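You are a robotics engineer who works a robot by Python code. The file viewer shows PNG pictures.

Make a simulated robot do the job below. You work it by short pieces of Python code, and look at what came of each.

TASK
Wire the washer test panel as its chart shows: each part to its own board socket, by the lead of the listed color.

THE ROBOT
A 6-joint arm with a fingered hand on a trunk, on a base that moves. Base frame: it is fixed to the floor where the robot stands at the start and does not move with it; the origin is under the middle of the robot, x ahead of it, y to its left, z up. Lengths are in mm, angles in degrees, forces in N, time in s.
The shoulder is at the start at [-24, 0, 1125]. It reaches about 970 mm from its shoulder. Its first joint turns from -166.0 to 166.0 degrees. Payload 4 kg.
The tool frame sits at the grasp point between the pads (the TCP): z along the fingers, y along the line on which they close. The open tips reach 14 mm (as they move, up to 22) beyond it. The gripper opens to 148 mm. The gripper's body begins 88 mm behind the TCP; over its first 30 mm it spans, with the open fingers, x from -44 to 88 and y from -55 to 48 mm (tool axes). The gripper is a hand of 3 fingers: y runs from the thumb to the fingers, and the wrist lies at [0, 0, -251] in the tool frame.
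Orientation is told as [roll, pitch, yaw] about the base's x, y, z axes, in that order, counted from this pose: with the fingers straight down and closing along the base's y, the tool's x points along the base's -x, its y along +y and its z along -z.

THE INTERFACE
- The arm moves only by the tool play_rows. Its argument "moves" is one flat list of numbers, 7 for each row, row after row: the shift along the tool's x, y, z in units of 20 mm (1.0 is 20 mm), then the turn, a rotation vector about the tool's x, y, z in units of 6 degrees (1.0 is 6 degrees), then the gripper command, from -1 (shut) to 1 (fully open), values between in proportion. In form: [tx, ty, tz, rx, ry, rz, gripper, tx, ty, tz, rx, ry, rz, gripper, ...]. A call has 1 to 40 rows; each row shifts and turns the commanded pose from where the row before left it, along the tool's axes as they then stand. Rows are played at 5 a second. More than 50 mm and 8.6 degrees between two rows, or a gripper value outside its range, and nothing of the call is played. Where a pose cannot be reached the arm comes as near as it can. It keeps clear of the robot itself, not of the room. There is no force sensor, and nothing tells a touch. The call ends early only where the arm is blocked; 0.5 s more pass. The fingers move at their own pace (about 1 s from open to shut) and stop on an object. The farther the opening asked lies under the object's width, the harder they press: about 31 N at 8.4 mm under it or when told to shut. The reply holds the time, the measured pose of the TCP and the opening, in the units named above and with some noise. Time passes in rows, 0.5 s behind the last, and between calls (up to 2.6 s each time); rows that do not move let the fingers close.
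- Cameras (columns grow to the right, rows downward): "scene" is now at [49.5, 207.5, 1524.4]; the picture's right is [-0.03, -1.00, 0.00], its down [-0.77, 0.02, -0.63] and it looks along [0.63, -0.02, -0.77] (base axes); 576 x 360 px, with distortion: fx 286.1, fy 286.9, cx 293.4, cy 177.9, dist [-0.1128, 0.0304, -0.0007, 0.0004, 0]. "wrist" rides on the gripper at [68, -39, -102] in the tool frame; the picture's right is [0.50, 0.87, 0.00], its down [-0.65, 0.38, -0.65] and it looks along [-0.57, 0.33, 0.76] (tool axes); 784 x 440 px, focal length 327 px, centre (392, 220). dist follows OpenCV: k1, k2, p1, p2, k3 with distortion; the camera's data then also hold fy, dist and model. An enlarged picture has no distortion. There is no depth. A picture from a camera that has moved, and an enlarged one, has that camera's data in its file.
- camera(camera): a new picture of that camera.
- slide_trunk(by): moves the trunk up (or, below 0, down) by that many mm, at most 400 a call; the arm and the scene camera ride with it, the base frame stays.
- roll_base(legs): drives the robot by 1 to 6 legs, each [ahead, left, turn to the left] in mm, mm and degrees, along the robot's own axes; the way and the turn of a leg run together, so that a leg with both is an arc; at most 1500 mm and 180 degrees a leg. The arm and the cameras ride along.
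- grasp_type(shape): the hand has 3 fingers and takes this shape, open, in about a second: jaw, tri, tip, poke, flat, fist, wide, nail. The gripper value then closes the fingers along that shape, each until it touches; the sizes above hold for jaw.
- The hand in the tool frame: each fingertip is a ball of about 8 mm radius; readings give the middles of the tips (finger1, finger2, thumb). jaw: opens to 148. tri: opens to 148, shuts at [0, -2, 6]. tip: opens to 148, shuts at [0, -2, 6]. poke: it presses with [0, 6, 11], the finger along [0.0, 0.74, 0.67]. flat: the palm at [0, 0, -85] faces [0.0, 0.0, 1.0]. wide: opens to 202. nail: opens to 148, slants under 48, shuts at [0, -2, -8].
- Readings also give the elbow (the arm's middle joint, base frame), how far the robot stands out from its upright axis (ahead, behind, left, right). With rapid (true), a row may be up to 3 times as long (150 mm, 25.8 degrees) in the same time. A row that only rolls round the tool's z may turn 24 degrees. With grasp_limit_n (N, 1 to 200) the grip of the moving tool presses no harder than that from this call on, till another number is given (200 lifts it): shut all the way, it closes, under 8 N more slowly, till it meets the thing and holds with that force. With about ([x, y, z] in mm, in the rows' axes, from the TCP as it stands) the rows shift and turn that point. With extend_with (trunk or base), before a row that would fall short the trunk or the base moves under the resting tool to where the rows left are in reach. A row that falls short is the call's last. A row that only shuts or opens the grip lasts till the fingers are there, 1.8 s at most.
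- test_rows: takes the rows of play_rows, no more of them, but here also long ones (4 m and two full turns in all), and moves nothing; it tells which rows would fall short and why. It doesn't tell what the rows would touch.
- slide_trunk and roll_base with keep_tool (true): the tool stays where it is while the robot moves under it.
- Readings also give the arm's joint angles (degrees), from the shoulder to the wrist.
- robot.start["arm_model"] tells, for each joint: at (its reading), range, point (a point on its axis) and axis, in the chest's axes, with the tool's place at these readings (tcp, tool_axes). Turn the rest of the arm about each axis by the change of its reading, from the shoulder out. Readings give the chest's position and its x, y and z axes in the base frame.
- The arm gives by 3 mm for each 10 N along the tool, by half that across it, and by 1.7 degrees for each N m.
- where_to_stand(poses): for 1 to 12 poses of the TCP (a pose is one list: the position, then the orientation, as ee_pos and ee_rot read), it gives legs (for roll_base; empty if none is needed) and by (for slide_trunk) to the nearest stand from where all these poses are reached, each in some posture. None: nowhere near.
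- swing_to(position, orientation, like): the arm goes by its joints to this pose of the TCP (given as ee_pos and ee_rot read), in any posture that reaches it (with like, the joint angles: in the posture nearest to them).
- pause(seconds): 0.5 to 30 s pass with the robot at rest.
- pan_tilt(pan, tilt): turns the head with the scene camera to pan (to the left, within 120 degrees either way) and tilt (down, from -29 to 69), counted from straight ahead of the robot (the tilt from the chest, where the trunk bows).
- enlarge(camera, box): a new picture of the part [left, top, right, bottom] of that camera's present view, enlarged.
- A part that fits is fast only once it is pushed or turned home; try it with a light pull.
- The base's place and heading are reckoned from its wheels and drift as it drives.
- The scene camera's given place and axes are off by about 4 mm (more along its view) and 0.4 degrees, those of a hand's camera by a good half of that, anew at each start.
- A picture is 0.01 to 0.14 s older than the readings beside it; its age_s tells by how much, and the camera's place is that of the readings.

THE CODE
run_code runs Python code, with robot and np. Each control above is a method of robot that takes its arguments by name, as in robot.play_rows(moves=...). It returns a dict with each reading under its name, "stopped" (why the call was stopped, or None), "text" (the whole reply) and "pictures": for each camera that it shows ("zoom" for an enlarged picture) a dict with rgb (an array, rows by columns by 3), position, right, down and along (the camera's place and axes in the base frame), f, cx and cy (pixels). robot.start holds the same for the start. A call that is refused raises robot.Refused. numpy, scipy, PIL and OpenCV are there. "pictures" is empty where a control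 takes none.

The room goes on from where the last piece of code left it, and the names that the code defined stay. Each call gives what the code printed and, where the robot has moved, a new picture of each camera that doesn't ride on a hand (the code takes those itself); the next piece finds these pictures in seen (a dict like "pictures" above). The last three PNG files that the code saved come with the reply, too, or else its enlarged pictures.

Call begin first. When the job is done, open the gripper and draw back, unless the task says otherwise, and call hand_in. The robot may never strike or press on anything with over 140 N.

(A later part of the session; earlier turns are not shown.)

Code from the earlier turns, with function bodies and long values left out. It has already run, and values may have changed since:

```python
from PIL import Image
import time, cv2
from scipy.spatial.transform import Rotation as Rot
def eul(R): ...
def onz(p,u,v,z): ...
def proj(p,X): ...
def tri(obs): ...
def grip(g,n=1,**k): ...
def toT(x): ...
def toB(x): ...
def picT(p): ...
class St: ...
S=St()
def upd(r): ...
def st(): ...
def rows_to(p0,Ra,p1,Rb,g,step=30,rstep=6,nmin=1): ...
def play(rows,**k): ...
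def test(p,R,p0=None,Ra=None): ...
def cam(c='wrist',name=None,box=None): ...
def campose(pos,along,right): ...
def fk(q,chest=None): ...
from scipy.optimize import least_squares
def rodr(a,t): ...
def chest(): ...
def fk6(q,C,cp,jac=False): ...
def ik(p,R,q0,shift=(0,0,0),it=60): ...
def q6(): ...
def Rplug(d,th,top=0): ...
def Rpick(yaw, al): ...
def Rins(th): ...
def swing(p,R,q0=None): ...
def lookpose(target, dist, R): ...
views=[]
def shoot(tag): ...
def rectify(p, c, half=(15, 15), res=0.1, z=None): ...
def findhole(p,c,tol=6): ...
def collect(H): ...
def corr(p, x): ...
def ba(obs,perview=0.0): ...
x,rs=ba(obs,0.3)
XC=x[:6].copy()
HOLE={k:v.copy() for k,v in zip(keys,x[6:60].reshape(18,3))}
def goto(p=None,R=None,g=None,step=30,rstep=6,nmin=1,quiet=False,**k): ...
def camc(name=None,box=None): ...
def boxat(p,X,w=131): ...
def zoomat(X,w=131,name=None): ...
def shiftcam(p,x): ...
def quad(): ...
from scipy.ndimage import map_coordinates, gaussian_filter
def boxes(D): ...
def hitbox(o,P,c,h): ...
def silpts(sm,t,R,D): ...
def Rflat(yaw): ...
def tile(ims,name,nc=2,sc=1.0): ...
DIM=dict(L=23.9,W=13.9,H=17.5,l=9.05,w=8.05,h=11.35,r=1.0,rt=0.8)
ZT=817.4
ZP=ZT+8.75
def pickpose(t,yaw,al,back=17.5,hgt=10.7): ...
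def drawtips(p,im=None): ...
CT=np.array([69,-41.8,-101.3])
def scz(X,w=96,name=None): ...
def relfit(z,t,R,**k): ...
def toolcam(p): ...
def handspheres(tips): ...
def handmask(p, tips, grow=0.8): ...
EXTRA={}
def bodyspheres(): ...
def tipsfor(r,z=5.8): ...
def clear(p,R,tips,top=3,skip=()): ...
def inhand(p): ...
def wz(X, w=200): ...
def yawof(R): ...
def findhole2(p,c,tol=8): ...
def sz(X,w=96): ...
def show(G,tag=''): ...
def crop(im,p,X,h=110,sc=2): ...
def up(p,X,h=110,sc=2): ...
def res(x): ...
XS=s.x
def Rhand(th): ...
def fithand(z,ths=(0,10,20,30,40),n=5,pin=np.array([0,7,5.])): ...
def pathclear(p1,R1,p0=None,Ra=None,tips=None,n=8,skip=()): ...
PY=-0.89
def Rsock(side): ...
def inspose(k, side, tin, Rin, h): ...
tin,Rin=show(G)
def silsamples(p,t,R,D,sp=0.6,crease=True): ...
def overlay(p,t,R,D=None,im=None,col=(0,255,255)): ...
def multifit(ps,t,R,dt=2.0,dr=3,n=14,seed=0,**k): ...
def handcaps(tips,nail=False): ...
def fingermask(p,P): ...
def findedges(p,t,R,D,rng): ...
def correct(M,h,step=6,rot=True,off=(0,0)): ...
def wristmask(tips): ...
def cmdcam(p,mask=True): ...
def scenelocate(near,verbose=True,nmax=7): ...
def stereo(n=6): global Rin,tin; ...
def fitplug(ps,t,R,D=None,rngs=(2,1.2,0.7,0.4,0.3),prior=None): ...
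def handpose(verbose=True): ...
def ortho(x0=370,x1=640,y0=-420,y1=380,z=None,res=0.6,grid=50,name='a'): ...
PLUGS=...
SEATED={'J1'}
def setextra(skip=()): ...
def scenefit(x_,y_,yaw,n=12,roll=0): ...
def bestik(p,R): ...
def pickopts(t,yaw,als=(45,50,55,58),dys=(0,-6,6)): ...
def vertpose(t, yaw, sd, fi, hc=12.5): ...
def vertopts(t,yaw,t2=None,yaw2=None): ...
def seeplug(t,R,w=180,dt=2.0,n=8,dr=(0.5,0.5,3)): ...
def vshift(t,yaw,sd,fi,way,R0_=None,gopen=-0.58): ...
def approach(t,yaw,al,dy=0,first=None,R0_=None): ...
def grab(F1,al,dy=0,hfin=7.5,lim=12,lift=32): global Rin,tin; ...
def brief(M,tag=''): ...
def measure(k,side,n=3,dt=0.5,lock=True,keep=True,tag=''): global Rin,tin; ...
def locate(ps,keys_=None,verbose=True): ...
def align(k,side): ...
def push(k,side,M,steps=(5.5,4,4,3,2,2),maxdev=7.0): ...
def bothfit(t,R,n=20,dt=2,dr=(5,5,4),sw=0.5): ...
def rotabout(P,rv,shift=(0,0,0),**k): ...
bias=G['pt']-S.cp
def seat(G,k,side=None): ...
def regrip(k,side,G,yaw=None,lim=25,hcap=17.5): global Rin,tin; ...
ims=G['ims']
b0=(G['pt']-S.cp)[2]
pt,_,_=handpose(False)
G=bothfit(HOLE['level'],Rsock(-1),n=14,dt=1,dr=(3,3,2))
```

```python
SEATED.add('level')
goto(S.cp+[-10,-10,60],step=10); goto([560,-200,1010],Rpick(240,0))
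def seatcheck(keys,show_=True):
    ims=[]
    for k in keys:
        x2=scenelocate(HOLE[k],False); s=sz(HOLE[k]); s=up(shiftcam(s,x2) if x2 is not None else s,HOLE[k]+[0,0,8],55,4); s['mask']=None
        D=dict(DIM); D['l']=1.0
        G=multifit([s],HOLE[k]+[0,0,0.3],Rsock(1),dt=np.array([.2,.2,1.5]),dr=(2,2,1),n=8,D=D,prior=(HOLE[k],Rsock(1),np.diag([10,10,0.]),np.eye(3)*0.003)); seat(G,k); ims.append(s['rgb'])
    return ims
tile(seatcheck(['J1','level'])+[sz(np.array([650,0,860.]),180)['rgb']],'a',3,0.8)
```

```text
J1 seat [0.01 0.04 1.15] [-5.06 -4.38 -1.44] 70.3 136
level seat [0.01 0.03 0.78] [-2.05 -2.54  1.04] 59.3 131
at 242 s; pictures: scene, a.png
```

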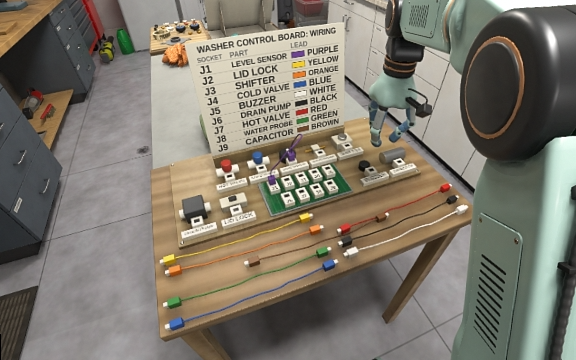

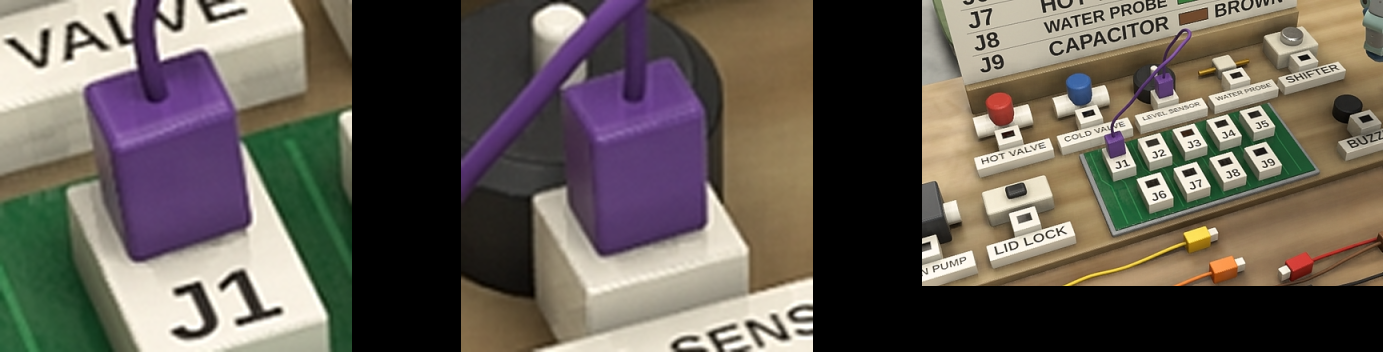

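```python
def press(k,yaw=270,top=0.5,devs=6.5,pre=True,back=True):
    R=Rpick(yaw+PY,0); zc=851.45+top+DIM['L']+9.5+7.3; p=np.r_[HOLE[k][:2],zc]-R[:,1]*1.0
    if pre: print(pathclear(p+[0,0,60],R)); goto(p+[0,0,60],R,g=-0.6,step=25,rstep=6)
    goto(p+[0,0,6],R,step=10); pt,Rt,ok=handpose(False); b=pt-S.cp; goto(p-b+[0,0,4],R,step=4); goto(g=-0.93,grasp_limit_n=200); 
    pt,Rt,ok=handpose(False); b=pt-S.cp; print('cone',S.w,S.tips.ravel(),pt-p); ims=[wz(HOLE[k]+[0,0,20]-b,160)['rgb']]
    goto(p-b+[0,0,-2],R,step=2,quiet=True)
    for i in range(6):
        pt,Rt,ok=handpose(False); dev=(pt-S.cp-b)[2]; print('  z',round(pt[2]-zc,2),'dev',round(dev,2),(pt-p)[:2],S.tips[:,2],S.w)
        if dev>devs: break
        goto(S.cp+[0,0,-min(3,devs+0.8-dev)],step=1.5,quiet=True)
    ims.append(wz(HOLE[k]+[0,0,20]-b,160)['rgb'])
    goto(p-b+[0,0,3],R,step=3,quiet=True); goto(g=-0.6); goto(S.cp+[0,0,4])
    D0=DIM['l']; G=bothfit(HOLE[k]+[0,0,0.4],Rsock(1),n=10,dt=0.7,dr=(3,3,2)); seat(G,k)
    if back: goto(S.cp+[0,0,50],step=10)
    return ims+G['ims']
goto([600,-40,1040],Rpick(270,0),g=-0.6)
ims=press('J1'); tile(ims,'a',2,0.6)
```

```text
((58.3, 'PJ1', 8), 'minj5', 75, 'err', 0, 'qend', array([ -4.,  27.,  67.,  -1.,  75., -85.]))
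dev [ 0.82 -0.11 -2.45] [-0.1  -0.1  -0.21]
cone 5.9 [ 8.   5.3  4.4 -7.2  5.5  4.6  0.  -8.2  5. ] [0.63 0.24 3.31]
  z 0.79 dev 2.79 [-0.33 -0.17] [4.7 4.9 6.2] 3.7
  z 0.27 dev 5.27 [ 0.17 -0.09] [4.7 5.8 5.4] 4.8
  z -0.06 dev 6.97 [-0.11 -0.03] [4.7 3.7 5.4] 4.9
J1 seat [-0.13 -0.02  1.01] [-1.12 -2.12  0.65] 110.7 176
at 255 s; pictures: scene, a.png
```

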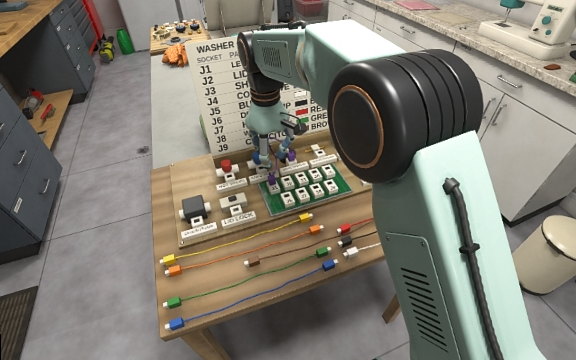

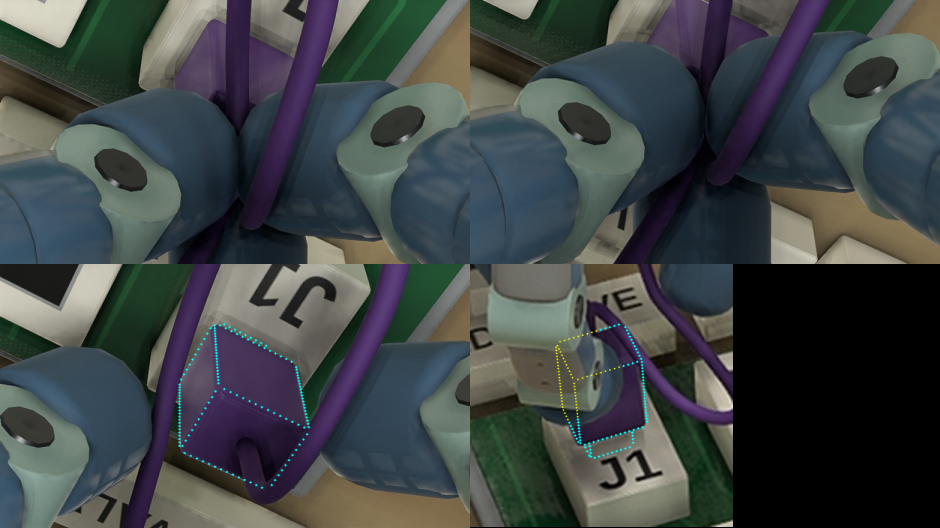

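```python
goto(S.cp+[0,0,50],step=15); goto([540,-220,1020],Rpick(240,0))
tile([sz(np.array([620,20,850.]),220)['rgb'],camc()['rgb']],'a',2)
```

```text
at 259 s; pictures: scene, a.png
```

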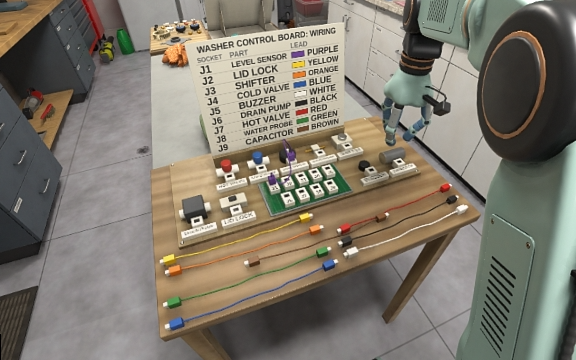

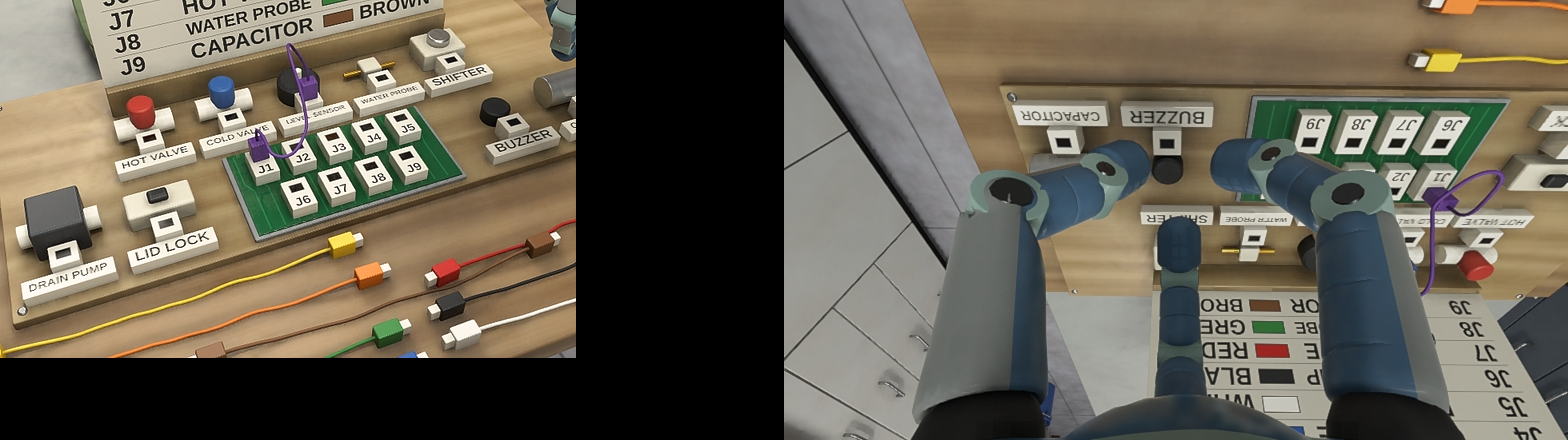

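```python
CV=[]
for i,(tag,ps,full) in enumerate(views):
    qs=[shiftcam(corr(p,XC),np.r_[x[60+3*i:63+3*i],0,0,0]) for p in ps[::-1]]
    sp=handspheres(full['tips']); sp[:,:3]=sp[:,:3]@full['tR'].T+full['tp']; sp[:,3]+=3; CV.append((qs,sp))
def gray(im): 
    g=np.log(im.astype(np.float32).mean(2)+12); return gaussian_filter(g,1.0)-gaussian_filter(g,9)
RES=0.15; HALF=(5.4,9.9); SR=3.6
def occl(o,sp,c):
    P=c+np.array([[a,b,0] for a in (-6,0,6) for b in (-11,0,11)]); return fingermask(dict(position=o,mask=sp),P).any()
def match(p,c,T,thr=0.72):
    im,ok,xs,ys=rectify(p,c,(HALF[0]+SR,HALF[1]+SR),RES); m=int(SR/RES/2)
    if not ok[m:-m,m:-m].all(): return None
    r=cv2.matchTemplate(gray(im),T,cv2.TM_CCOEFF_NORMED); i,j=np.unravel_index(r.argmax(),r.shape)
    if r[i,j]<thr or not(0<i<r.shape[0]-1 and 0<j<r.shape[1]-1): return None
    di=(r[i-1,j]-r[i+1,j])/(2*(r[i-1,j]-2*r[i,j]+r[i+1,j])); dj=(r[i,j-1]-r[i,j+1])/(2*(r[i,j-1]-2*r[i,j]+r[i,j+1])); m=round(SR/RES)
    return c+np.array([-(i+di-m)*RES,-(j+dj-m)*RES,0]),r[i,j]
def template(p,c):
    im,ok,_,_=rectify(p,c,(HALF[0]+SR,HALF[1]+SR),RES); m=round(SR/RES)
    return (gray(im)[m:-m,m:-m].copy(),im[m:-m,m:-m]) if ok.all() else (None,None)
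cands={k+'t':HOLE[k]+[-16,0,0] for k in HOLE if k[0]=='J'}
for k in HOLE:
    if k[0]!='J':
        for dy in (-22,0,22): cands[k+str(dy)]=np.r_[HOLE[k][0]-25.5,HOLE[k][1]+dy,844.]
LM={}; thumbs=[]
for k,c in cands.items():
    vs=sorted([(np.linalg.norm(c-qs[0]['position'])**2/(qs[0]['position'][2]-c[2]),i) for i,(qs,sp) in enumerate(CV) if not occl(qs[0]['position'],sp,c)])
    ref=None
    for sc_,i in vs:
        for p in CV[i][0]:
            if template(p,c)[0] is not None: ref=(i,p); break
        if ref: break
    if not ref: continue
    uv0=proj(ref[1],c); best=None
    for z0 in ([c[2]] if k[0]=='J' else (840,843,846)):
        cc=onz(ref[1],*uv0,z0)
        for it in range(2):
            T,th=template(ref[1],cc); ob=[(ref[1],*uv0)]
            if T is None: break
            for sc_,i in vs:
                if i==ref[0] or sc_>520: continue
                for p in CV[i][0]:
                    m=match(p,cc,T)
                    if m is not None: ob.append((p,*proj(p,m[0]))); break
            if len(ob)<2: break
            cc,er=tri(ob)
        if T is not None and len(ob)>=2 and (best is None or len(ob)>best[0]): best=(len(ob),cc,max(er))
    if best and best[2]<0.5:
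        cc=onz(ref[1],*uv0,best[1][2]); T,th=template(ref[1],cc)
        if T is not None: LM[k]=(cc,T); thumbs.append(th); print(k,best[0],round(cc[2],2),best[2],end=' | ')
tile(thumbs,'a',12,0.7)
```

```text
J1t 6 851.44 0.1 | J2t 4 851.47 0.1 | J3t 6 851.47 0.1 | J4t 5 851.47 0.1 | J5t 4 851.45 0.1 | J6t 5 851.47 0.1 | J7t 4 851.47 0.1 | J8t 4 851.44 0.2 | J9t 6 851.62 0.3 | hot-22 3 843.42 0.1 | hot0 4 843.52 0.2 | cold-22 4 843.5 0.1 | cold0 4 843.5 0.1 | cold22 4 843.5 0.1 | level-22 4 843.58 0.1 | level0 4 843.58 0.1 | level22 5 843.59 0.0 | water-22 4 843.55 0.2 | water0 5 843.58 0.1 | water22 4 843.61 0.1 | cap0 2 843.97 0.1 | cap22 3 843.87 0.1 | shift-22 3 843.83 0.0 | shift0 3 843.82 0.1 | shift22 3 843.81 0.1 | buzz-22 4 843.79 0.1 | buzz0 4 843.76 0.2 | buzz22 3 843.68 0.2 |
at 259 s; pictures: a.png
```

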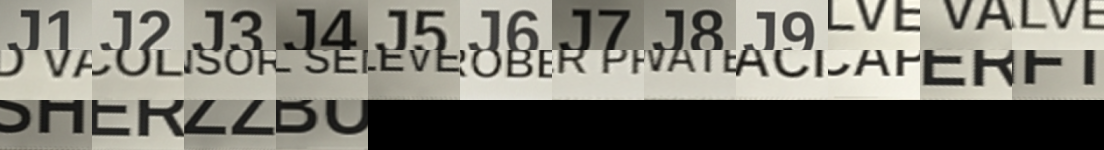

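```python
for k in ('lid','drain','hot'):
    for dy in (-22,0,22):
        nm=k+str(dy); c=np.r_[HOLE[k][0]-23,HOLE[k][1]+dy,843.45]
        if nm in LM: continue
        for sc_,i in sorted([(np.linalg.norm(c-qs[0]['position'])**2/(qs[0]['position'][2]-c[2]),i) for i,(qs,sp) in enumerate(CV) if i!=1 and not occl(qs[0]['position'],sp,c)]):
            Ts=[t for t in (template(p,c)[0] for p in CV[i][0]) if t is not None]
            if Ts and Ts[0].std()>0.1: LM[nm]=(c,Ts[0]); print(nm,i,end='; '); break
def solveloc(ob,sig,pr):
    def res(x):
        out=[]
        for k,X,p,uv in ob: out+=list((proj(shiftcam(p,x),X)-uv)/p['f']*np.linalg.norm(X-p['position'])/sig)
        return np.r_[out,x[:3]/pr[0],x[3:]/pr[1]]
    s=least_squares(res,np.zeros(6),loss='soft_l1'); s=least_squares(res,s.x,loss='cauchy',f_scale=2.5); return s.x,float(np.median(np.abs(s.fun[:-6]))*sig)
def inview(p,c,m=10):
    if (c-p['position'])@p['along']<30: return False
    u,v=proj(p,c); return m<u<p['rgb'].shape[1]-m and m<v<p['rgb'].shape[0]-m
def locate(ps,keys_=None,verbose=True):
    ob=[]; o=ps[0]['position']; sp=handspheres(S.tips); sp[:,:3]=(sp[:,:3]-CT)@S.cR.T+o; sp[:,3]+=1
    for k,c in HOLE.items():
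        if k in SEATED or np.linalg.norm(c-o)>330: continue
        for p in ps:
            if not inview(p,c): continue
            b=findhole(p,c,4)
            if b is not None: ob.append((k,c,p,proj(p,b[0]))); break
    for k,(c,T) in LM.items():
        if np.linalg.norm(c-o)>300 or occl(o,sp,c): continue
        for p in ps:
            if not inview(p,c): continue
            m=match(p,c,T,0.78)
            if m is not None: ob.append((k,c,p,proj(p,m[0]))); break
    S.nloc=len(ob)
    if not ob: return None
    xs,e=solveloc(ob,0.07,(0.8,0.1))
    if verbose: print('locate',len(ob),xs,round(e,3))
    return xs
def scenelocate(near,verbose=True,nmax=None):
    f=corr(cam('scene'),XS); ob=[]; u,v=proj(f,np.r_[np.clip(near[0],620,700),near[1],848]); ps=[]
    for du,dv in ((0,0),(-70,8),(70,-16),(0,26),(0,-26)):
        l=int(u+du-54); t_=int(v+dv-34); ps.append(corr(cam('scene',None,[l,t_,l+108,t_+68]),XS))
    for k,c in HOLE.items():
        if k in SEATED: continue
        for p in ps:
            if not inview(p,c,25): continue
            b=findhole2(p,c,4)
            if b is not None: ob.append((k,c,p,proj(p,b[0])))
            break
    for k,(c,T) in LM.items():
        for p in ps:
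            if not inview(p,c,30): continue
            m=match(p,c,T,0.72)
            if m is not None: ob.append((k,c,p,proj(p,m[0])))
            break
    if not ob: return None
    xs,e=solveloc(ob,0.1,(1.0,0.12))
    if verbose: print('scene',len(ob),xs,round(e,3))
    return xs
tt=time.time(); locate(quad()); print(time.time()-tt); scenelocate(HOLE['J3']); print(time.time()-tt)
setextra(('yR',)); vertopts(np.array([541,-16,ZP]),-90,[515,-130],-90)
```

```text
lid-22 10; lid0 10; lid22 10; drain-22 10; drain0 10; drain22 10; hot22 2; locate 3 [-0.31  0.07 -0.68  0.06  0.05  0.02] 0.019
5.419706106185913
scene 43 [-0.59 -0.75  0.24  0.03 -0.02  0.05] 0.038
13.11681342124939
1 0 [(-8.3, 'panel', 7), (-6.9, 'board', 3)] [  1.  16. 106.   0.  46.  59.] [(5.6, 'rL', -3), (6.5, 'panel', -2)]
1 1 [(-8.3, 'panel', 7), (-6.9, 'board', 3)] [  1.  16. 106.   0.  46. -61.] [(2.4, 'rL', -2), (6.5, 'panel', -2)]
1 2 [(-8.3, 'panel', 7), (-5.3, 'board', 3)] None [(2.4, 'rL', -2), (10.5, 'panel', 0)]
-1 0 [(-8.1, 'panel', 7), (-4.5, 'oR', -2)] [   1.   17.  104.    0.   47. -121.] [(14.4, 'panel', -2), (21.7, 'board', -6)]
-1 1 [(-8.1, 'panel', 7), (-4.5, 'oR', -2)] [  1.  17. 104.   0.  47. 119.] [(14.4, 'panel', -2), (21.7, 'board', -6)]
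-1 2 [(-8.1, 'panel', 7), (-1.4, 'board', 0)] [  1.  17. 104.   0.  47.  -1.] [(14.4, 'panel', -2), (21.7, 'board', -6)]
at 259 s; pictures: 1002_zoom.png, 1003_zoom.png, 1004_zoom.png
```

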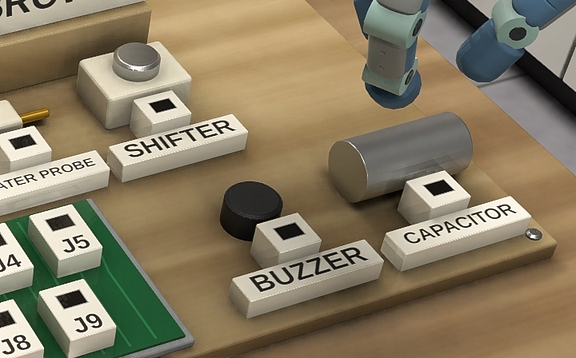

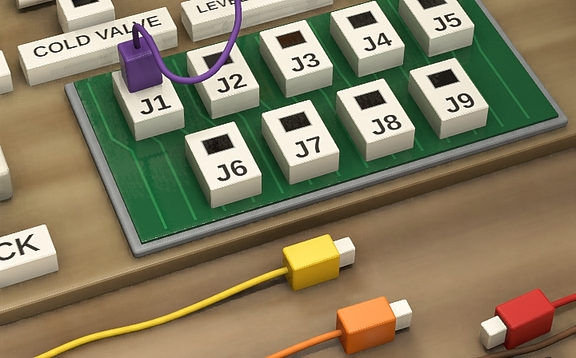

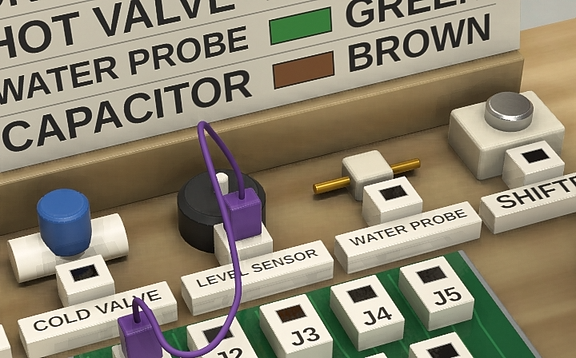

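```python
def toP(X): X=np.array(X,float); Y=X.copy(); Y[...,0]=X[...,0]-0.0155*X[...,1]; return Y
WB=[((380,862),(-415,357),(700,ZT),'table'),((563,850),(-378,298),(ZT,828),'panel'),((570,692),(-158,74),(828,831.7),'board'),
    ((694,714),(-265,180),(828,843.6),'labels'),((574,594),(105,287),(828,843.6),'labelsL'),((574,594),(-372,-188),(828,843.9),'labelsR'),
    ((752,777),(124,150),(828,862),'hot'),((751,777),(34,60),(828,862),'cold'),((738,782),(-66,-22),(828,852),'level'),((756,764),(-48,-40),(828,862),'nub'),((745,770),(-165,-100),(828,850),'water'),((740,782),(-255,-195),(828,862),'shift'),
    ((623,660),(110,186),(828,853),'lid'),((622,672),(205,280),(828,865),'drain'),((623,655),(-246,-214),(828,845),'buzz'),((622,660),(-375,-295),(828,862),'cap'),((790,830),(-270,165),(828,850),'rail')]
for k,c in HOLE.items():
    c=toP(c); WB.append(((c[0]-(26 if k[0]=='J' else 12),c[0]+11),(c[1]-13,c[1]+13),(828,851.5),k))
BS=bodyspheres()
def clear(p,R,tips,top=3,skip=()):
    sp=np.vstack([handspheres(tips),BS]); X=sp[:,:3]@R.T+p; XP=toP(X); out=[]
    for Y,bl in ((XP,WB),(X,list(EXTRA.values()))):
        for bx,by,bz,nm in bl:
            if nm in skip: continue
            lo=np.array([bx[0],by[0],bz[0]]); hi=np.array([bx[1],by[1],bz[1]])
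            d=np.linalg.norm(np.maximum(np.maximum(lo-Y,Y-hi),0),axis=1)-sp[:,3]; i=d.argmin(); out.append((round(float(d[i]),1),nm,int(sp[i,2])))
    d=(809+(XP[:,2]-888)*0.264-XP[:,0])*0.967-sp[:,3]; d[X[:,2]>1230]=999; out.append((round(float(d.min()),1),'chart',int(sp[d.argmin(),2])))
    return sorted(out)[:top]
def spotmap(yaw,xs,ys,al=47):
    print('yaw',yaw,'y:',' '.join('%4d'%y_ for y_ in ys))
    for x_ in xs: print('   x',x_,'  ',' '.join('%4d'%clear(*pickpose([x_,y_],yaw,al,hgt=11.5,back=18),tipsfor(21),1,('table',))[0][0] for y_ in ys))
setextra(('yR','yL'))
spotmap(-90,(525,520,515,510),range(-50,-260,-20))
for hc in (17,19,21): print(hc,clear(*vertpose([541,-16],-90,-1,2,hc),tipsfor(22.5),3,('table',)))
tn=np.array([0,1,20.]); 
for k in HOLE: print(k,[clear(*inspose(k,s,tn,Rhand(30),-8),tipsfor(12),1,(k,))[0][:2] for s in (1,-1)],end='; ')
Image.fromarray(np.zeros((8,8,3),np.uint8)).save('a.png')
```

```text
yaw -90 y:  -50  -70  -90 -110 -130 -150 -170 -190 -210 -230 -250
   x 525     -10   -8   -5   -5   -5   -6   -6   -6   -7   -7   -8
   x 520     -10   -5   -4   -7   -7   -1   -1   -2   -3   -3   -3
   x 515     -10   -1   -9   -9   -8    0    2    1   -7   -7   -5
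   x 510      -8   -2  -10  -10   -8    0    6   -2   -9   -9   -5
17 [(-2.0, 'panel', 7), (1.7, 'board', 3), (2.3, 'oR', 0)]
19 [(-0.4, 'panel', 7), (2.7, 'board', 7), (3.1, 'J7', -6)]
21 [(1.4, 'panel', 7), (3.1, 'J7', -6), (3.6, 'J6', -6)]
J1 [(-4.9, 'PJ1'), (-4.9, 'PJ1')]; J2 [(-10.2, 'PJ1'), (-2.6, 'J3')]; J3 [(-9.4, 'PJ1'), (-2.5, 'J4')]; J4 [(-2.5, 'J3'), (-2.6, 'J5')]; J5 [(-2.5, 'J4'), (14.0, 'board')]; J6 [(12.2, 'J1'), (-2.5, 'J7')]; J7 [(-2.6, 'J6'), (-2.6, 'J8')]; J8 [(-2.6, 'J7'), (-2.6, 'J9')]; J9 [(-2.6, 'J8'), (12.5, 'J5')]; hot [(-3.6, 'chart'), (7.7, 'labels')]; cold [(-3.6, 'chart'), (-0.3, 'Plevel')]; level [(-4.9, 'Plevel'), (-4.9, 'Plevel')]; water [(-3.5, 'chart'), (7.8, 'labels')]; lid [(7.6, 'labelsL'), (7.6, 'labelsL')]; cap [(7.8, 'labelsR'), (7.8, 'labelsR')]; shift [(-3.3, 'chart'), (7.8, 'labels')]; buzz [(7.6, 'labelsR'), (7.6, 'labelsR')]; drain [(7.8, 'labelsL'), (7.8, 'labelsL')];
at 259 s; pictures: a.png
```

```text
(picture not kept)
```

```python
BACK=18.0
F=scenefit(474,-62,90); setextra(('rL',)); pickopts(F['t'],yawof(F['R']),(47,),(0,4,8)); tile([F['im']],'a',1,0.6)
```

```text
scenefit [473.64 -65.81 826.15] [-1.35 -1.32 95.18] 97.4 166
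47 0 [(1.0, 'kL', 7), (25.1, 'wL', 0), (26.3, 'oR', 7)] [ 32.  29. 102.  42.  78.  28.]
47 4 [(2.8, 'kL', 7), (26.5, 'bnR', -55), (26.5, 'oR', 7)] [31. 30. 99. 40. 80. 27.]
47 8 [(4.7, 'kL', 7), (23.5, 'bnR', -55), (24.7, 'panel', -36)] [30. 31. 97. 37. 82. 26.]
at 259 s; pictures: a.png
```

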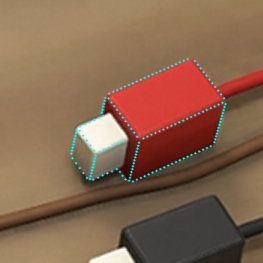

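```python
F1=approach(F['t'],yawof(F['R']),47,1); G=grab(F1,47,1,hfin=6.3,lim=11)
```

```text
((61.2, 'kL', 7), 'minj5', 84, 'err', 0, 'qend', array([34., 24., 97., 39., 88., 33.]))
plug [471.66 -62.42 825.42] d [-1.98  3.39 -0.73] rpy [-0.27 -0.12 94.37] 121.4 164
plug [471.89 -62.8  826.02] d [ 0.23 -0.38  0.6 ] rpy [ 0.07 -0.12 94.51] 128.0 167
closed 13.4 [ 12.    4.    4.7 -13.6   3.6   4.6  -0.1 -16.1   6.7]
lifted 12.1 [ 10.9   5.2   4.4 -12.3   2.5   4.2   0.4  -9.1   3.1]
 inhand t [-1.49  2.04 21.03] axis [ 0.02 -0.46  0.89] theta 27.4 thin [-1.   -0.02  0.02] 60.0 71
at 270 s; pictures: scene, a.png
```

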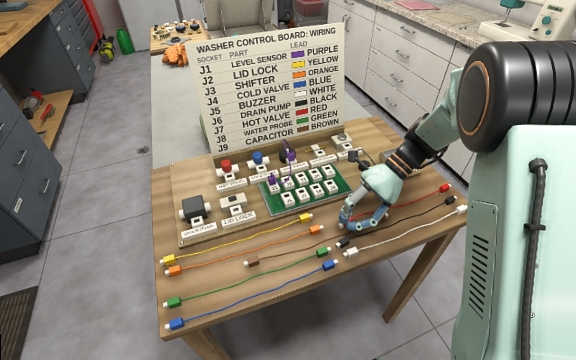

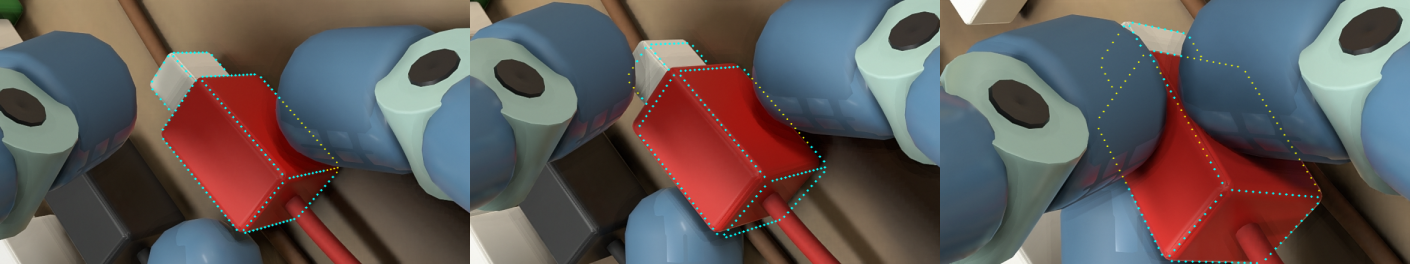

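```python
del PLUGS['rL'],PLUGS['rR']; setextra()
def go(p,R=None,minc=8,step=15,rstep=5,**k):
    R=S.cR if R is None else R; c=pathclear(p,R); c0=clear(S.cp,S.cR,S.tips,1)[0][0]
    if c[0][0]<min(minc,c0) or c[2]<10 or c[4]>1: print(c); raise RuntimeError('path')
    return goto(p,R,step=step,rstep=rstep,**k)
go([480,-70,885],Rpick(92,45)); go([492,50,890],Rpick(90,42),step=12); go([575,10,915],Rpick(98,30)); upd(robot.pause(seconds=0.5))
ims=stereo(); tile(ims+[sz(np.array([540,-140,840.]),200)['rgb']],'a',3,0.7)
```

```text
locate 5 [ 0.27 -0.76 -1.49  0.01 -0.03 -0.09] 0.024
scene 33 [-0.25 -0.5   0.46  0.02  0.01  0.04] 0.067
  in [-1.36  2.64 21.  ] axis [  1.85 -43.81  89.89] thin [-99.98  -0.94   1.6 ] 58.3 77 [0.13 0.05 0.31]
  in [-0.62  1.72 19.55] axis [  0.07 -44.9   89.37] thin [-99.97  -2.05  -0.96] 72.4 122 [0.02 0.03 0.04]
at 276 s; pictures: scene, a.png
```

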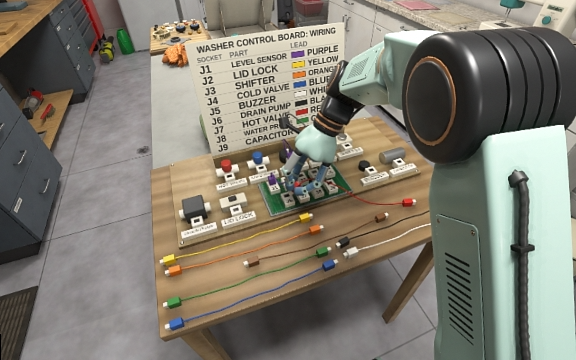

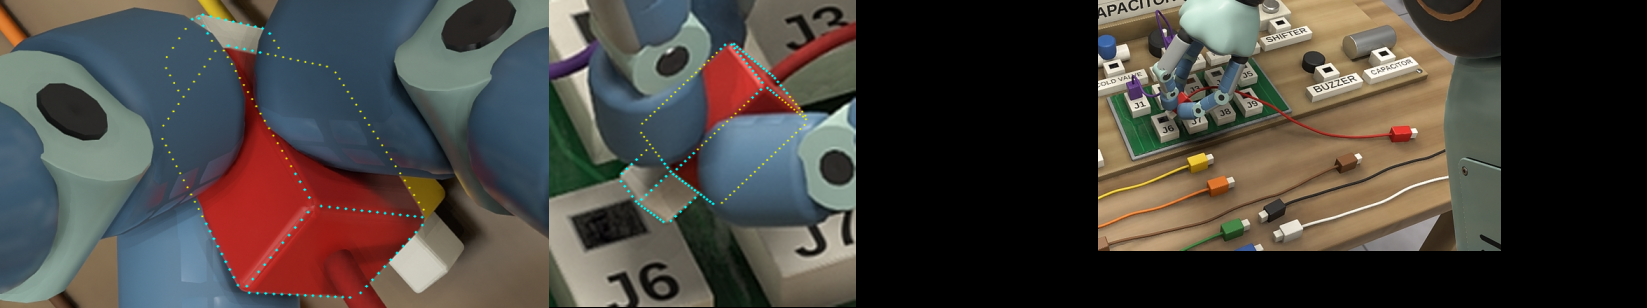

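```python
def push(k,side,M,steps=(6,4,3,3,2,2),maxdev=6.0):
    global tin,Rin
    b0=M['pt'][2]-S.cp[2]; last=M['e'][2]; t_0,R_0=tin.copy(),Rin.copy(); why='steps'
    for i,dz in enumerate(steps):
        if i==0: dz=M['e'][2]+3.5
        goto(S.cp+[0,0,-dz],step=1.5,quiet=True); M=measure(k,side,lock=False,n=6,dt=0.8,tag='push'); dev=M['pt'][2]-S.cp[2]-b0; sl=np.linalg.norm(tin-t_0)
        if M['G']['inl']<22: why='lost'; break
        if i>=1 and M['e'][2]>-2: why='not entering'; break
        if sl>3.2 or np.linalg.norm(M['ea'])>7: why='slip'; break
        if dev>maxdev: why='force'; break
        if M['e'][2]<-7.7 and last-M['e'][2]<0.5 and dev>4: why='home'; break
        last=M['e'][2]
    M['dev']=dev; M['why']=why; print(why,'dev',round(dev,1),'slip',tin-t_0); return M
p2,R2=inspose('J7',1,tin,Rin,22); go(p2,R2)
M=align('J7',1); im0=M['im']; goto(g=-1,grasp_limit_n=15); M=push('J7',1,M)
tile([im0,M['im']],'a',2,0.65)
```

```text
tip [ 0.93  1.55 21.86] rot [-0.17  0.01 -0.15] bias [ 0.65  1.65 -0.1 ] slip [0.12 0.02 0.07] q 56.4 79 n 9
 tip [0.29 0.54 8.1 ] rot [-0.33  0.39 -0.16] bias [ 1.15  2.24 -0.06] slip [-0.13 -0.03 -0.06] q 51.9 77 n 11
 tip [ 0.13 -0.31  2.82] rot [ 0.05 -0.04 -0.05] bias [1.27 1.92 0.31] slip [0.07 0.03 0.03] q 51.0 70 n 11
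push tip [-0.01 -0.87 -2.65] rot [-0.99 -1.47  0.71] bias [0.7  1.97 0.84] slip [ 0.2   0.52 -0.07] q 49.1 59 n 12
push tip [-0.08 -0.67 -4.25] rot [-2.48 -2.4   0.76] bias [0.53 2.86 2.74] slip [-0.1   0.64 -0.25] q 49.2 61 n 9
push tip [ 0.08 -0.97 -5.4 ] rot [-2.54 -2.44  0.8 ] bias [0.76 2.71 4.43] slip [-0.07  0.17 -0.08] q 50.4 63 n 12
push tip [ 0.11 -0.76 -8.5 ] rot [-2.62 -1.68  0.72] bias [1.16 3.1  4.06] slip [-0.21  0.28 -0.18] q 46.8 61 n 12
push tip [-0.03 -0.85 -8.71] rot [-2.29 -1.88  0.94] bias [0.94 3.08 5.81] slip [0.03 0.12 0.02] q 47.4 62 n 12
home dev 5.5 slip [-0.16  1.73 -0.56]
at 286 s; pictures: scene, a.png
```

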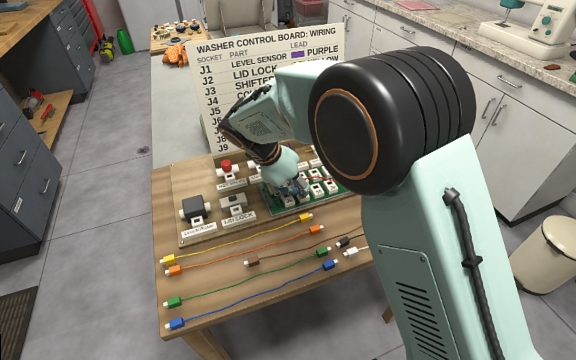

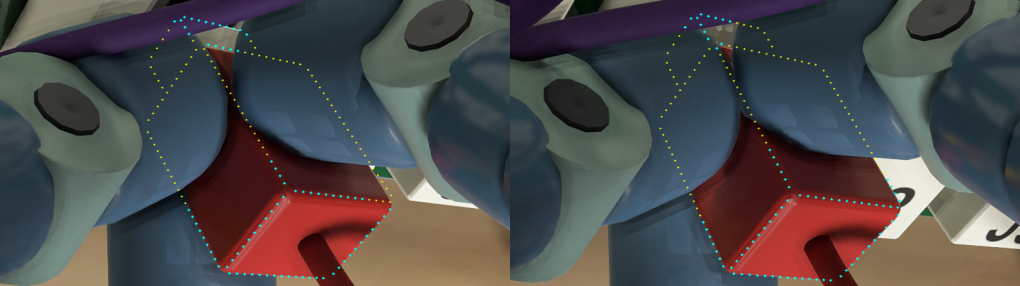

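```python
def finish(k,side,M,gopen=-0.64):
    goto(S.cp+[0,0,M['dev']],step=2,quiet=True); pa,_,_=handpose(False); ba=pa-S.cp
    goto(S.cp+[0,0,2.5],step=1.5,quiet=True); M2=measure(k,side,lock=False,keep=False,tag='pull'); print('hand rose',round(M2['pt'][2]-pa[2],2),'of 2.5')
    goto(S.cp+[0,0,-2.5],step=1.5,quiet=True); goto(g=gopen); goto(S.cp-S.cR[:,2]*22+[0,0,3],step=5); SEATED.add(k); setextra()
    im=wz(HOLE[k]+[0,0,10]-ba,170)['rgb']; goto(S.cp-S.cR[:,2]*25+[0,0,25],step=8); return im
im=finish('J7',1,M); go(S.cp+[-60,0,50]); go([520,-60,1030],Rpick(180,0),step=25,rstep=7); go([560,-260,1030],Rpick(240,0),step=25,rstep=7)
tile([im]+seatcheck(['J7']),'a',2,0.6); ortho(380,700,-420,100,res=0.6,name='b');
```

```text
pull tip [-0.48 -0.44 -8.6 ] rot [-0.29 -0.05  1.39] bias [ 0.84  2.12 -0.99] slip [-0.01 -1.37  0.49] q 40.8 63 n 11
hand rose 0.74 of 2.5
dev [ 0.85 -1.94  3.23] [-0.11 -0.53 -0.42]
J7 seat [-0.02 -0.04  1.58] [ 0.89 -5.47 -0.4 ] 59.8 136
at 300 s; pictures: scene, a.png, b.png
```

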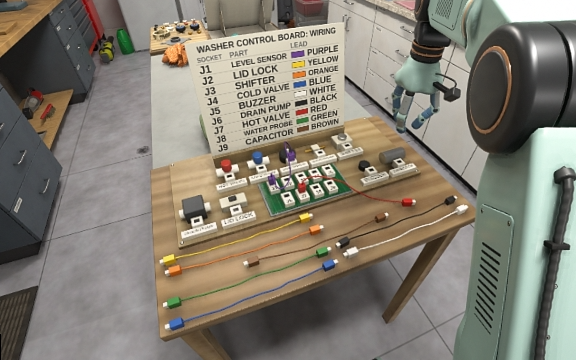

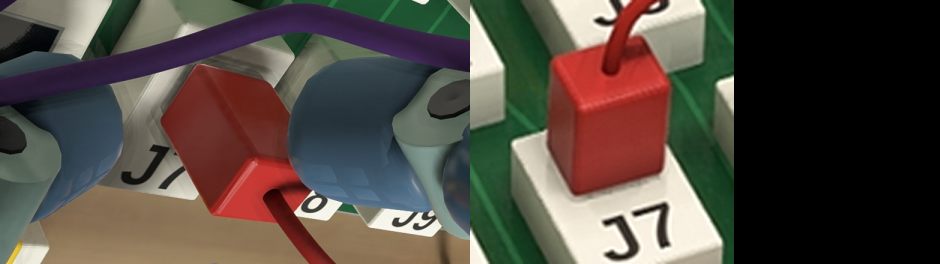

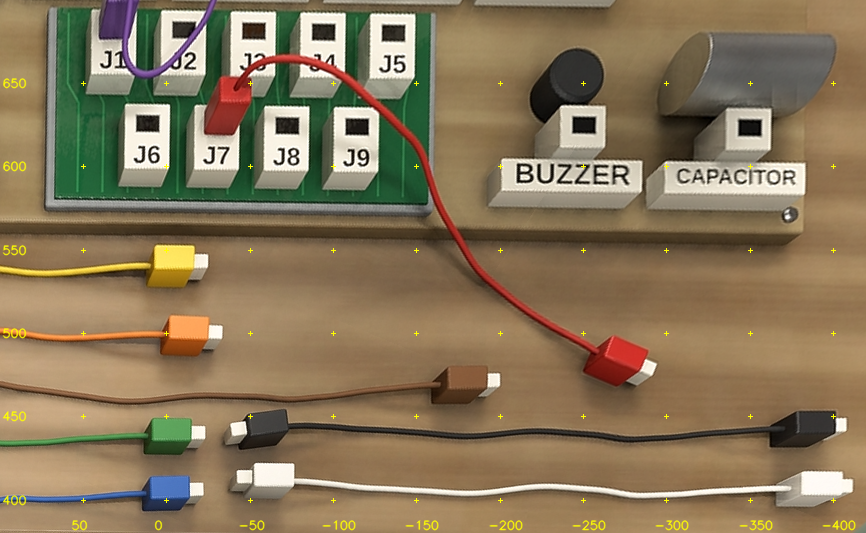

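```python
PLUGS['kL']=(440,-47,100); PLUGS['wL']=(411,-51,90); setextra()
F=scenefit(479,-283,-114); pickopts(F['t'],yawof(F['R']),(47,),(0,4))
F1=approach(F['t'],yawof(F['R']),47,0); G=grab(F1,47,0,hfin=6.3,lim=11)
```

```text
scenefit [ 478.48 -280.01  826.15] [   1.96   -0.44 -113.23] 101.5 203
47 0 [(1.2, 'bnR', -36), (13.1, 'panel', -36), (16.8, 'labelsR', -36)] [ 11.  28. 102. -50.  63. -44.]
47 4 [(2.6, 'bnR', -36), (15.2, 'panel', -36), (19.7, 'labelsR', -36)] [ 11.  26. 105. -53.  60. -44.]
((61.4, 'bnR', -6), 'minj5', 69, 'err', 0, 'qend', array([ 10.,  21.,  99., -47.,  71., -51.]))
plug [ 476.49 -283.31  825.  ] d [-1.99 -3.29 -1.15] rpy [  -0.76   -0.1  -112.86] 123.3 164
plug [ 476.77 -282.28  825.56] d [0.28 1.03 0.56] rpy [  -0.78    0.21 -113.05] 122.7 168
closed 12.9 [ 12.5   5.1   4.8 -12.1   4.5   5.2  -0.5 -14.8   6.3]
lifted 11.2 [ 11.8   4.2   4.9 -12.1   4.5   5.2   0.1 -10.8   4.5]
 inhand t [-0.36  0.03 20.15] axis [-0.   -0.52  0.86] theta 31.2 thin [-1.    0.02  0.01] 70.6 90
at 309 s; pictures: scene, a.png
```

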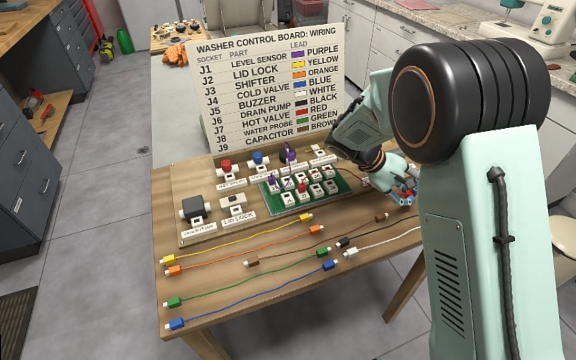

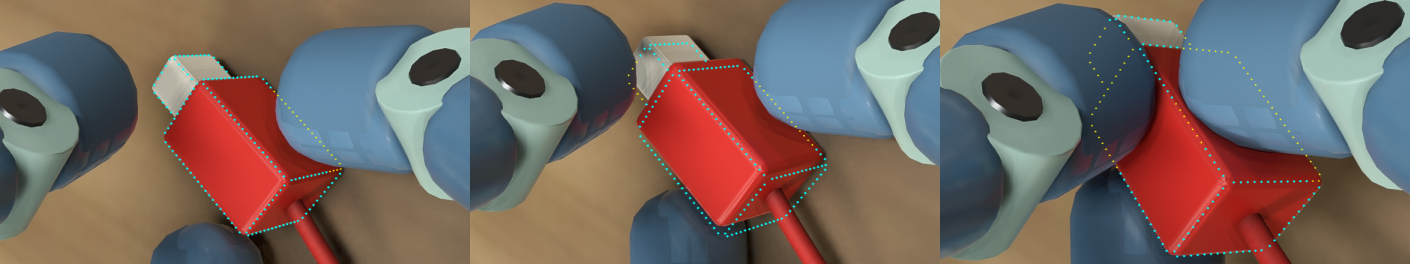

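```python
go([540,-220,920],Rpick(255,15)); R2=Rsock(-1)@Rin.T; go([630,-130,925],R2); upd(robot.pause(seconds=0.5)); ims=stereo()
go([650,-70,1010],R2); go([670,60,1010],R2,step=12); p2,R2=inspose('hot',-1,tin,Rin,25); go(p2+[-10,0,40],R2,step=12); go(p2,R2,step=10)
M=measure('hot',-1)
tile(ims+[M['im']],'a',3,0.6); tile([camc()['rgb'],sz(np.array([680,80,870.]),160)['rgb']],'b',2,0.8)
```

```text
dev [ 0.31 -1.9  -0.6 ] [-0.59 -0.42 -0.34]
locate 12 [-0.16 -0.53 -1.73  0.09  0.03  0.01] 0.036
scene 37 [-0.82 -0.69 -0.03  0.02 -0.03  0.07] 0.043
  in [ 0.06  1.22 20.02] axis [ -1.16 -47.61  87.92] thin [-99.91   4.     0.84] 65.6 95 [0.12 0.17 0.12]
  in [ 0.3   0.83 19.44] axis [ -1.21 -49.18  87.05] thin [-99.91   3.9    0.79] 75.1 150 [0.02 0.03 0.02]
dev [-1.25  0.14  0.2 ] [-0.59 -0.42 -0.34]
dev [ 1.78 -1.18 -1.7 ] [-0.59 -0.32 -0.34]
 tip [ 1.07 -2.88 24.37] rot [-0.11 -0.34 -0.15] bias [ 0.87 -2.79 -0.63] slip [-0.06  0.06 -0.05] q 45.0 89 n 4
at 324 s; pictures: scene, a.png, b.png
```

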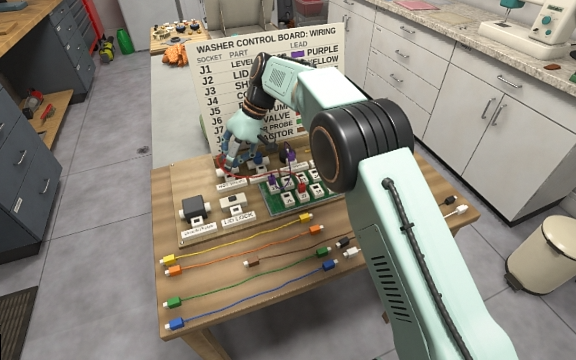

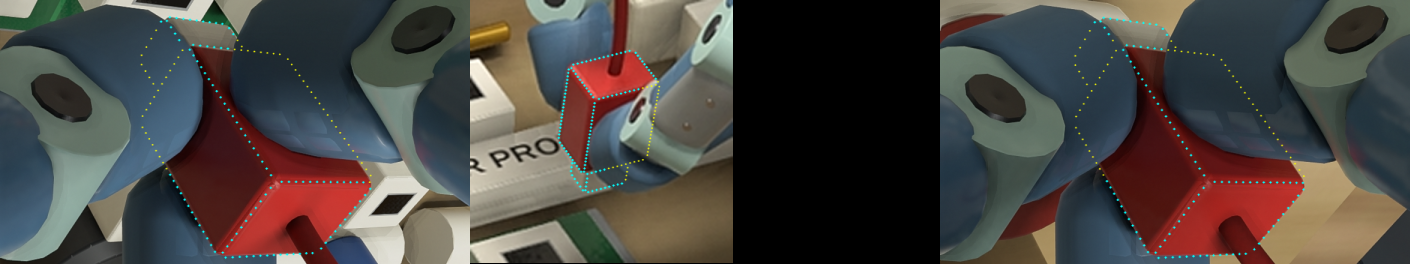

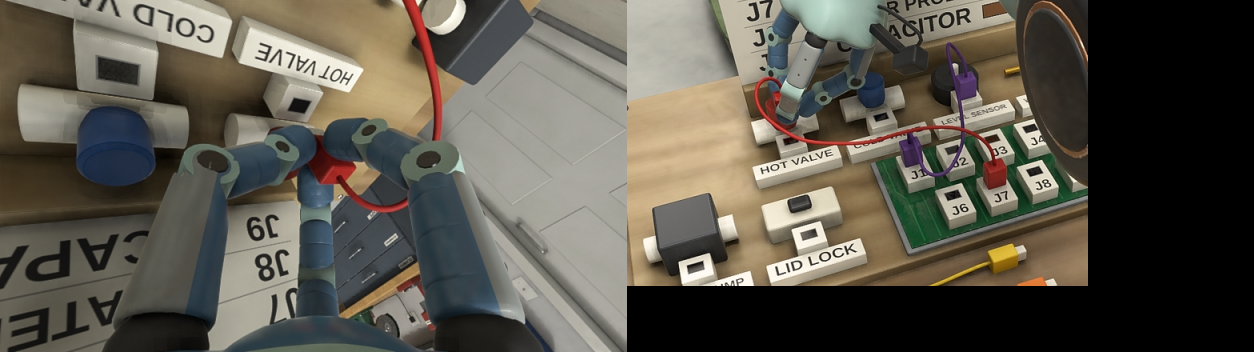

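```python
M=align('hot',-1); im0=M['im']; goto(g=-1,grasp_limit_n=15); M=push('hot',-1,M)
tile([im0,M['im'],up(sz(HOLE['hot']),HOLE['hot']+[0,0,10],110,2)['rgb']],'a',3,0.6)
```

```text
tip [ 1.08 -2.8  24.38] rot [ 0.21 -0.53 -0.23] bias [ 0.87 -2.79 -0.63] slip [0.02 0.03 0.01] q 46.2 88 n 4
 tip [0.89 0.45 8.59] rot [ 0.54 -0.14 -0.42] bias [ 1.75 -2.51 -0.08] slip [0.07 0.07 0.02] q 51.7 88 n 5
 tip [-0.32  0.45  3.11] rot [ 0.6  -0.03 -0.02] bias [ 1.52 -2.28  0.45] slip [ 0.05  0.1  -0.  ] q 61.9 86 n 5
dev [ 3.14 -0.91  0.1 ] [-0.2  -0.32 -0.17]
 tip [0.1  0.3  2.41] rot [ 0.82 -0.5  -0.05] bias [ 1.69 -2.32  0.29] slip [ 0.09  0.15 -0.  ] q 63.6 82 n 5
dev [ 3.28 -0.91  0.  ] [-0.2  -0.42 -0.17]
push tip [-0.03  0.32 -0.17] rot [ 2.5  -3.9   1.67] bias [ 1.15 -3.19  3.1 ] slip [ 0.19  0.73 -0.13] q 63.5 86 n 5
push tip [ 0.54  0.77 -0.9 ] rot [ 4.16 -8.41  3.91] bias [ 0.78 -3.74  5.49] slip [-0.13  0.96 -0.35] q 61.8 81 n 5
not entering dev 5.2 slip [ 0.06  1.69 -0.47]
at 328 s; pictures: scene, a.png
```

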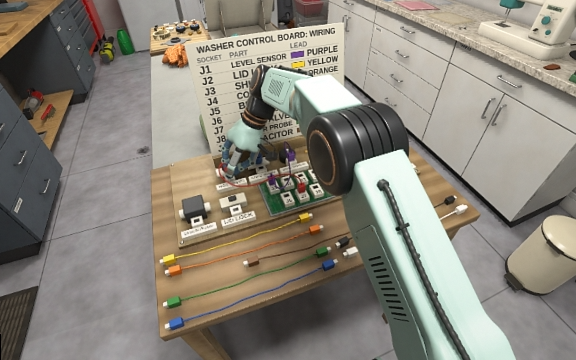

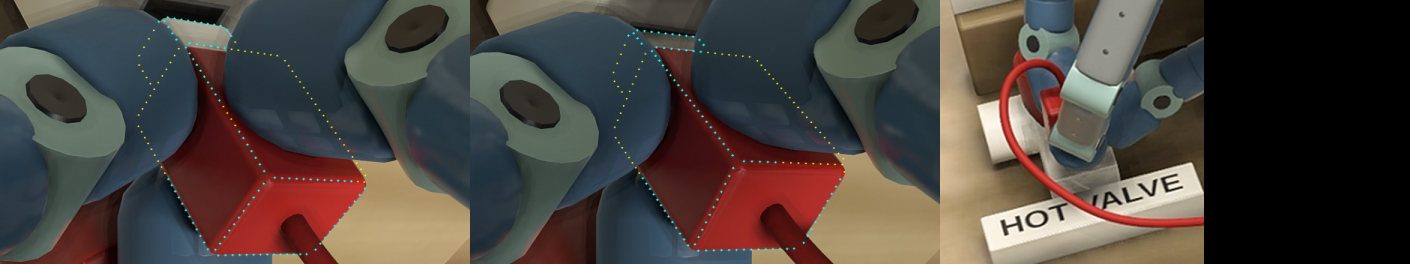

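```python
goto(g=-1,grasp_limit_n=11,quiet=True); goto(S.cp+[0,0,22],step=4); print(S.tips.ravel())
z=wz(S.cp+S.cR@[0,2,10],140); G=multifit([z],S.cp+S.cR@tin,S.cR@Rin,dt=0.7,dr=(3,3,3),n=10); tin,Rin=show(G)
Rv=Rot.from_euler('z',25,degrees=True).as_matrix()@Rot.from_euler('x',8,degrees=True).as_matrix()@S.cR
go(S.cp+[-35,0,12],Rv); upd(robot.pause(seconds=0.5)); tile(stereo(),'a',2,0.8)
```

```text
[ 12.6   5.7   5.4 -11.8   6.1   3.6   0.9  -9.5   4.3]
 inhand t [ 0.81  1.62 19.03] axis [-0.1  -0.43  0.9 ] theta 26.5 thin [-0.99  0.07 -0.08] 62.0 85
locate 3 [-0.22 -1.43 -0.84 -0.05  0.01  0.04] 0.028
scene 24 [-0.19  0.12  0.76  0.    0.04  0.  ] 0.03
  in [ 0.73  1.93 19.26] axis [ -9.23 -40.6   90.74] thin [-99.33   7.25  -7.14] 62.6 86 [0.04 0.31 0.14]
  in [ 0.15  2.14 20.18] axis [ -7.91 -42.56  89.96] thin [-99.47   6.22  -6.09] 73.3 136 [0.03 0.03 0.03]
at 333 s; pictures: scene, a.png
```

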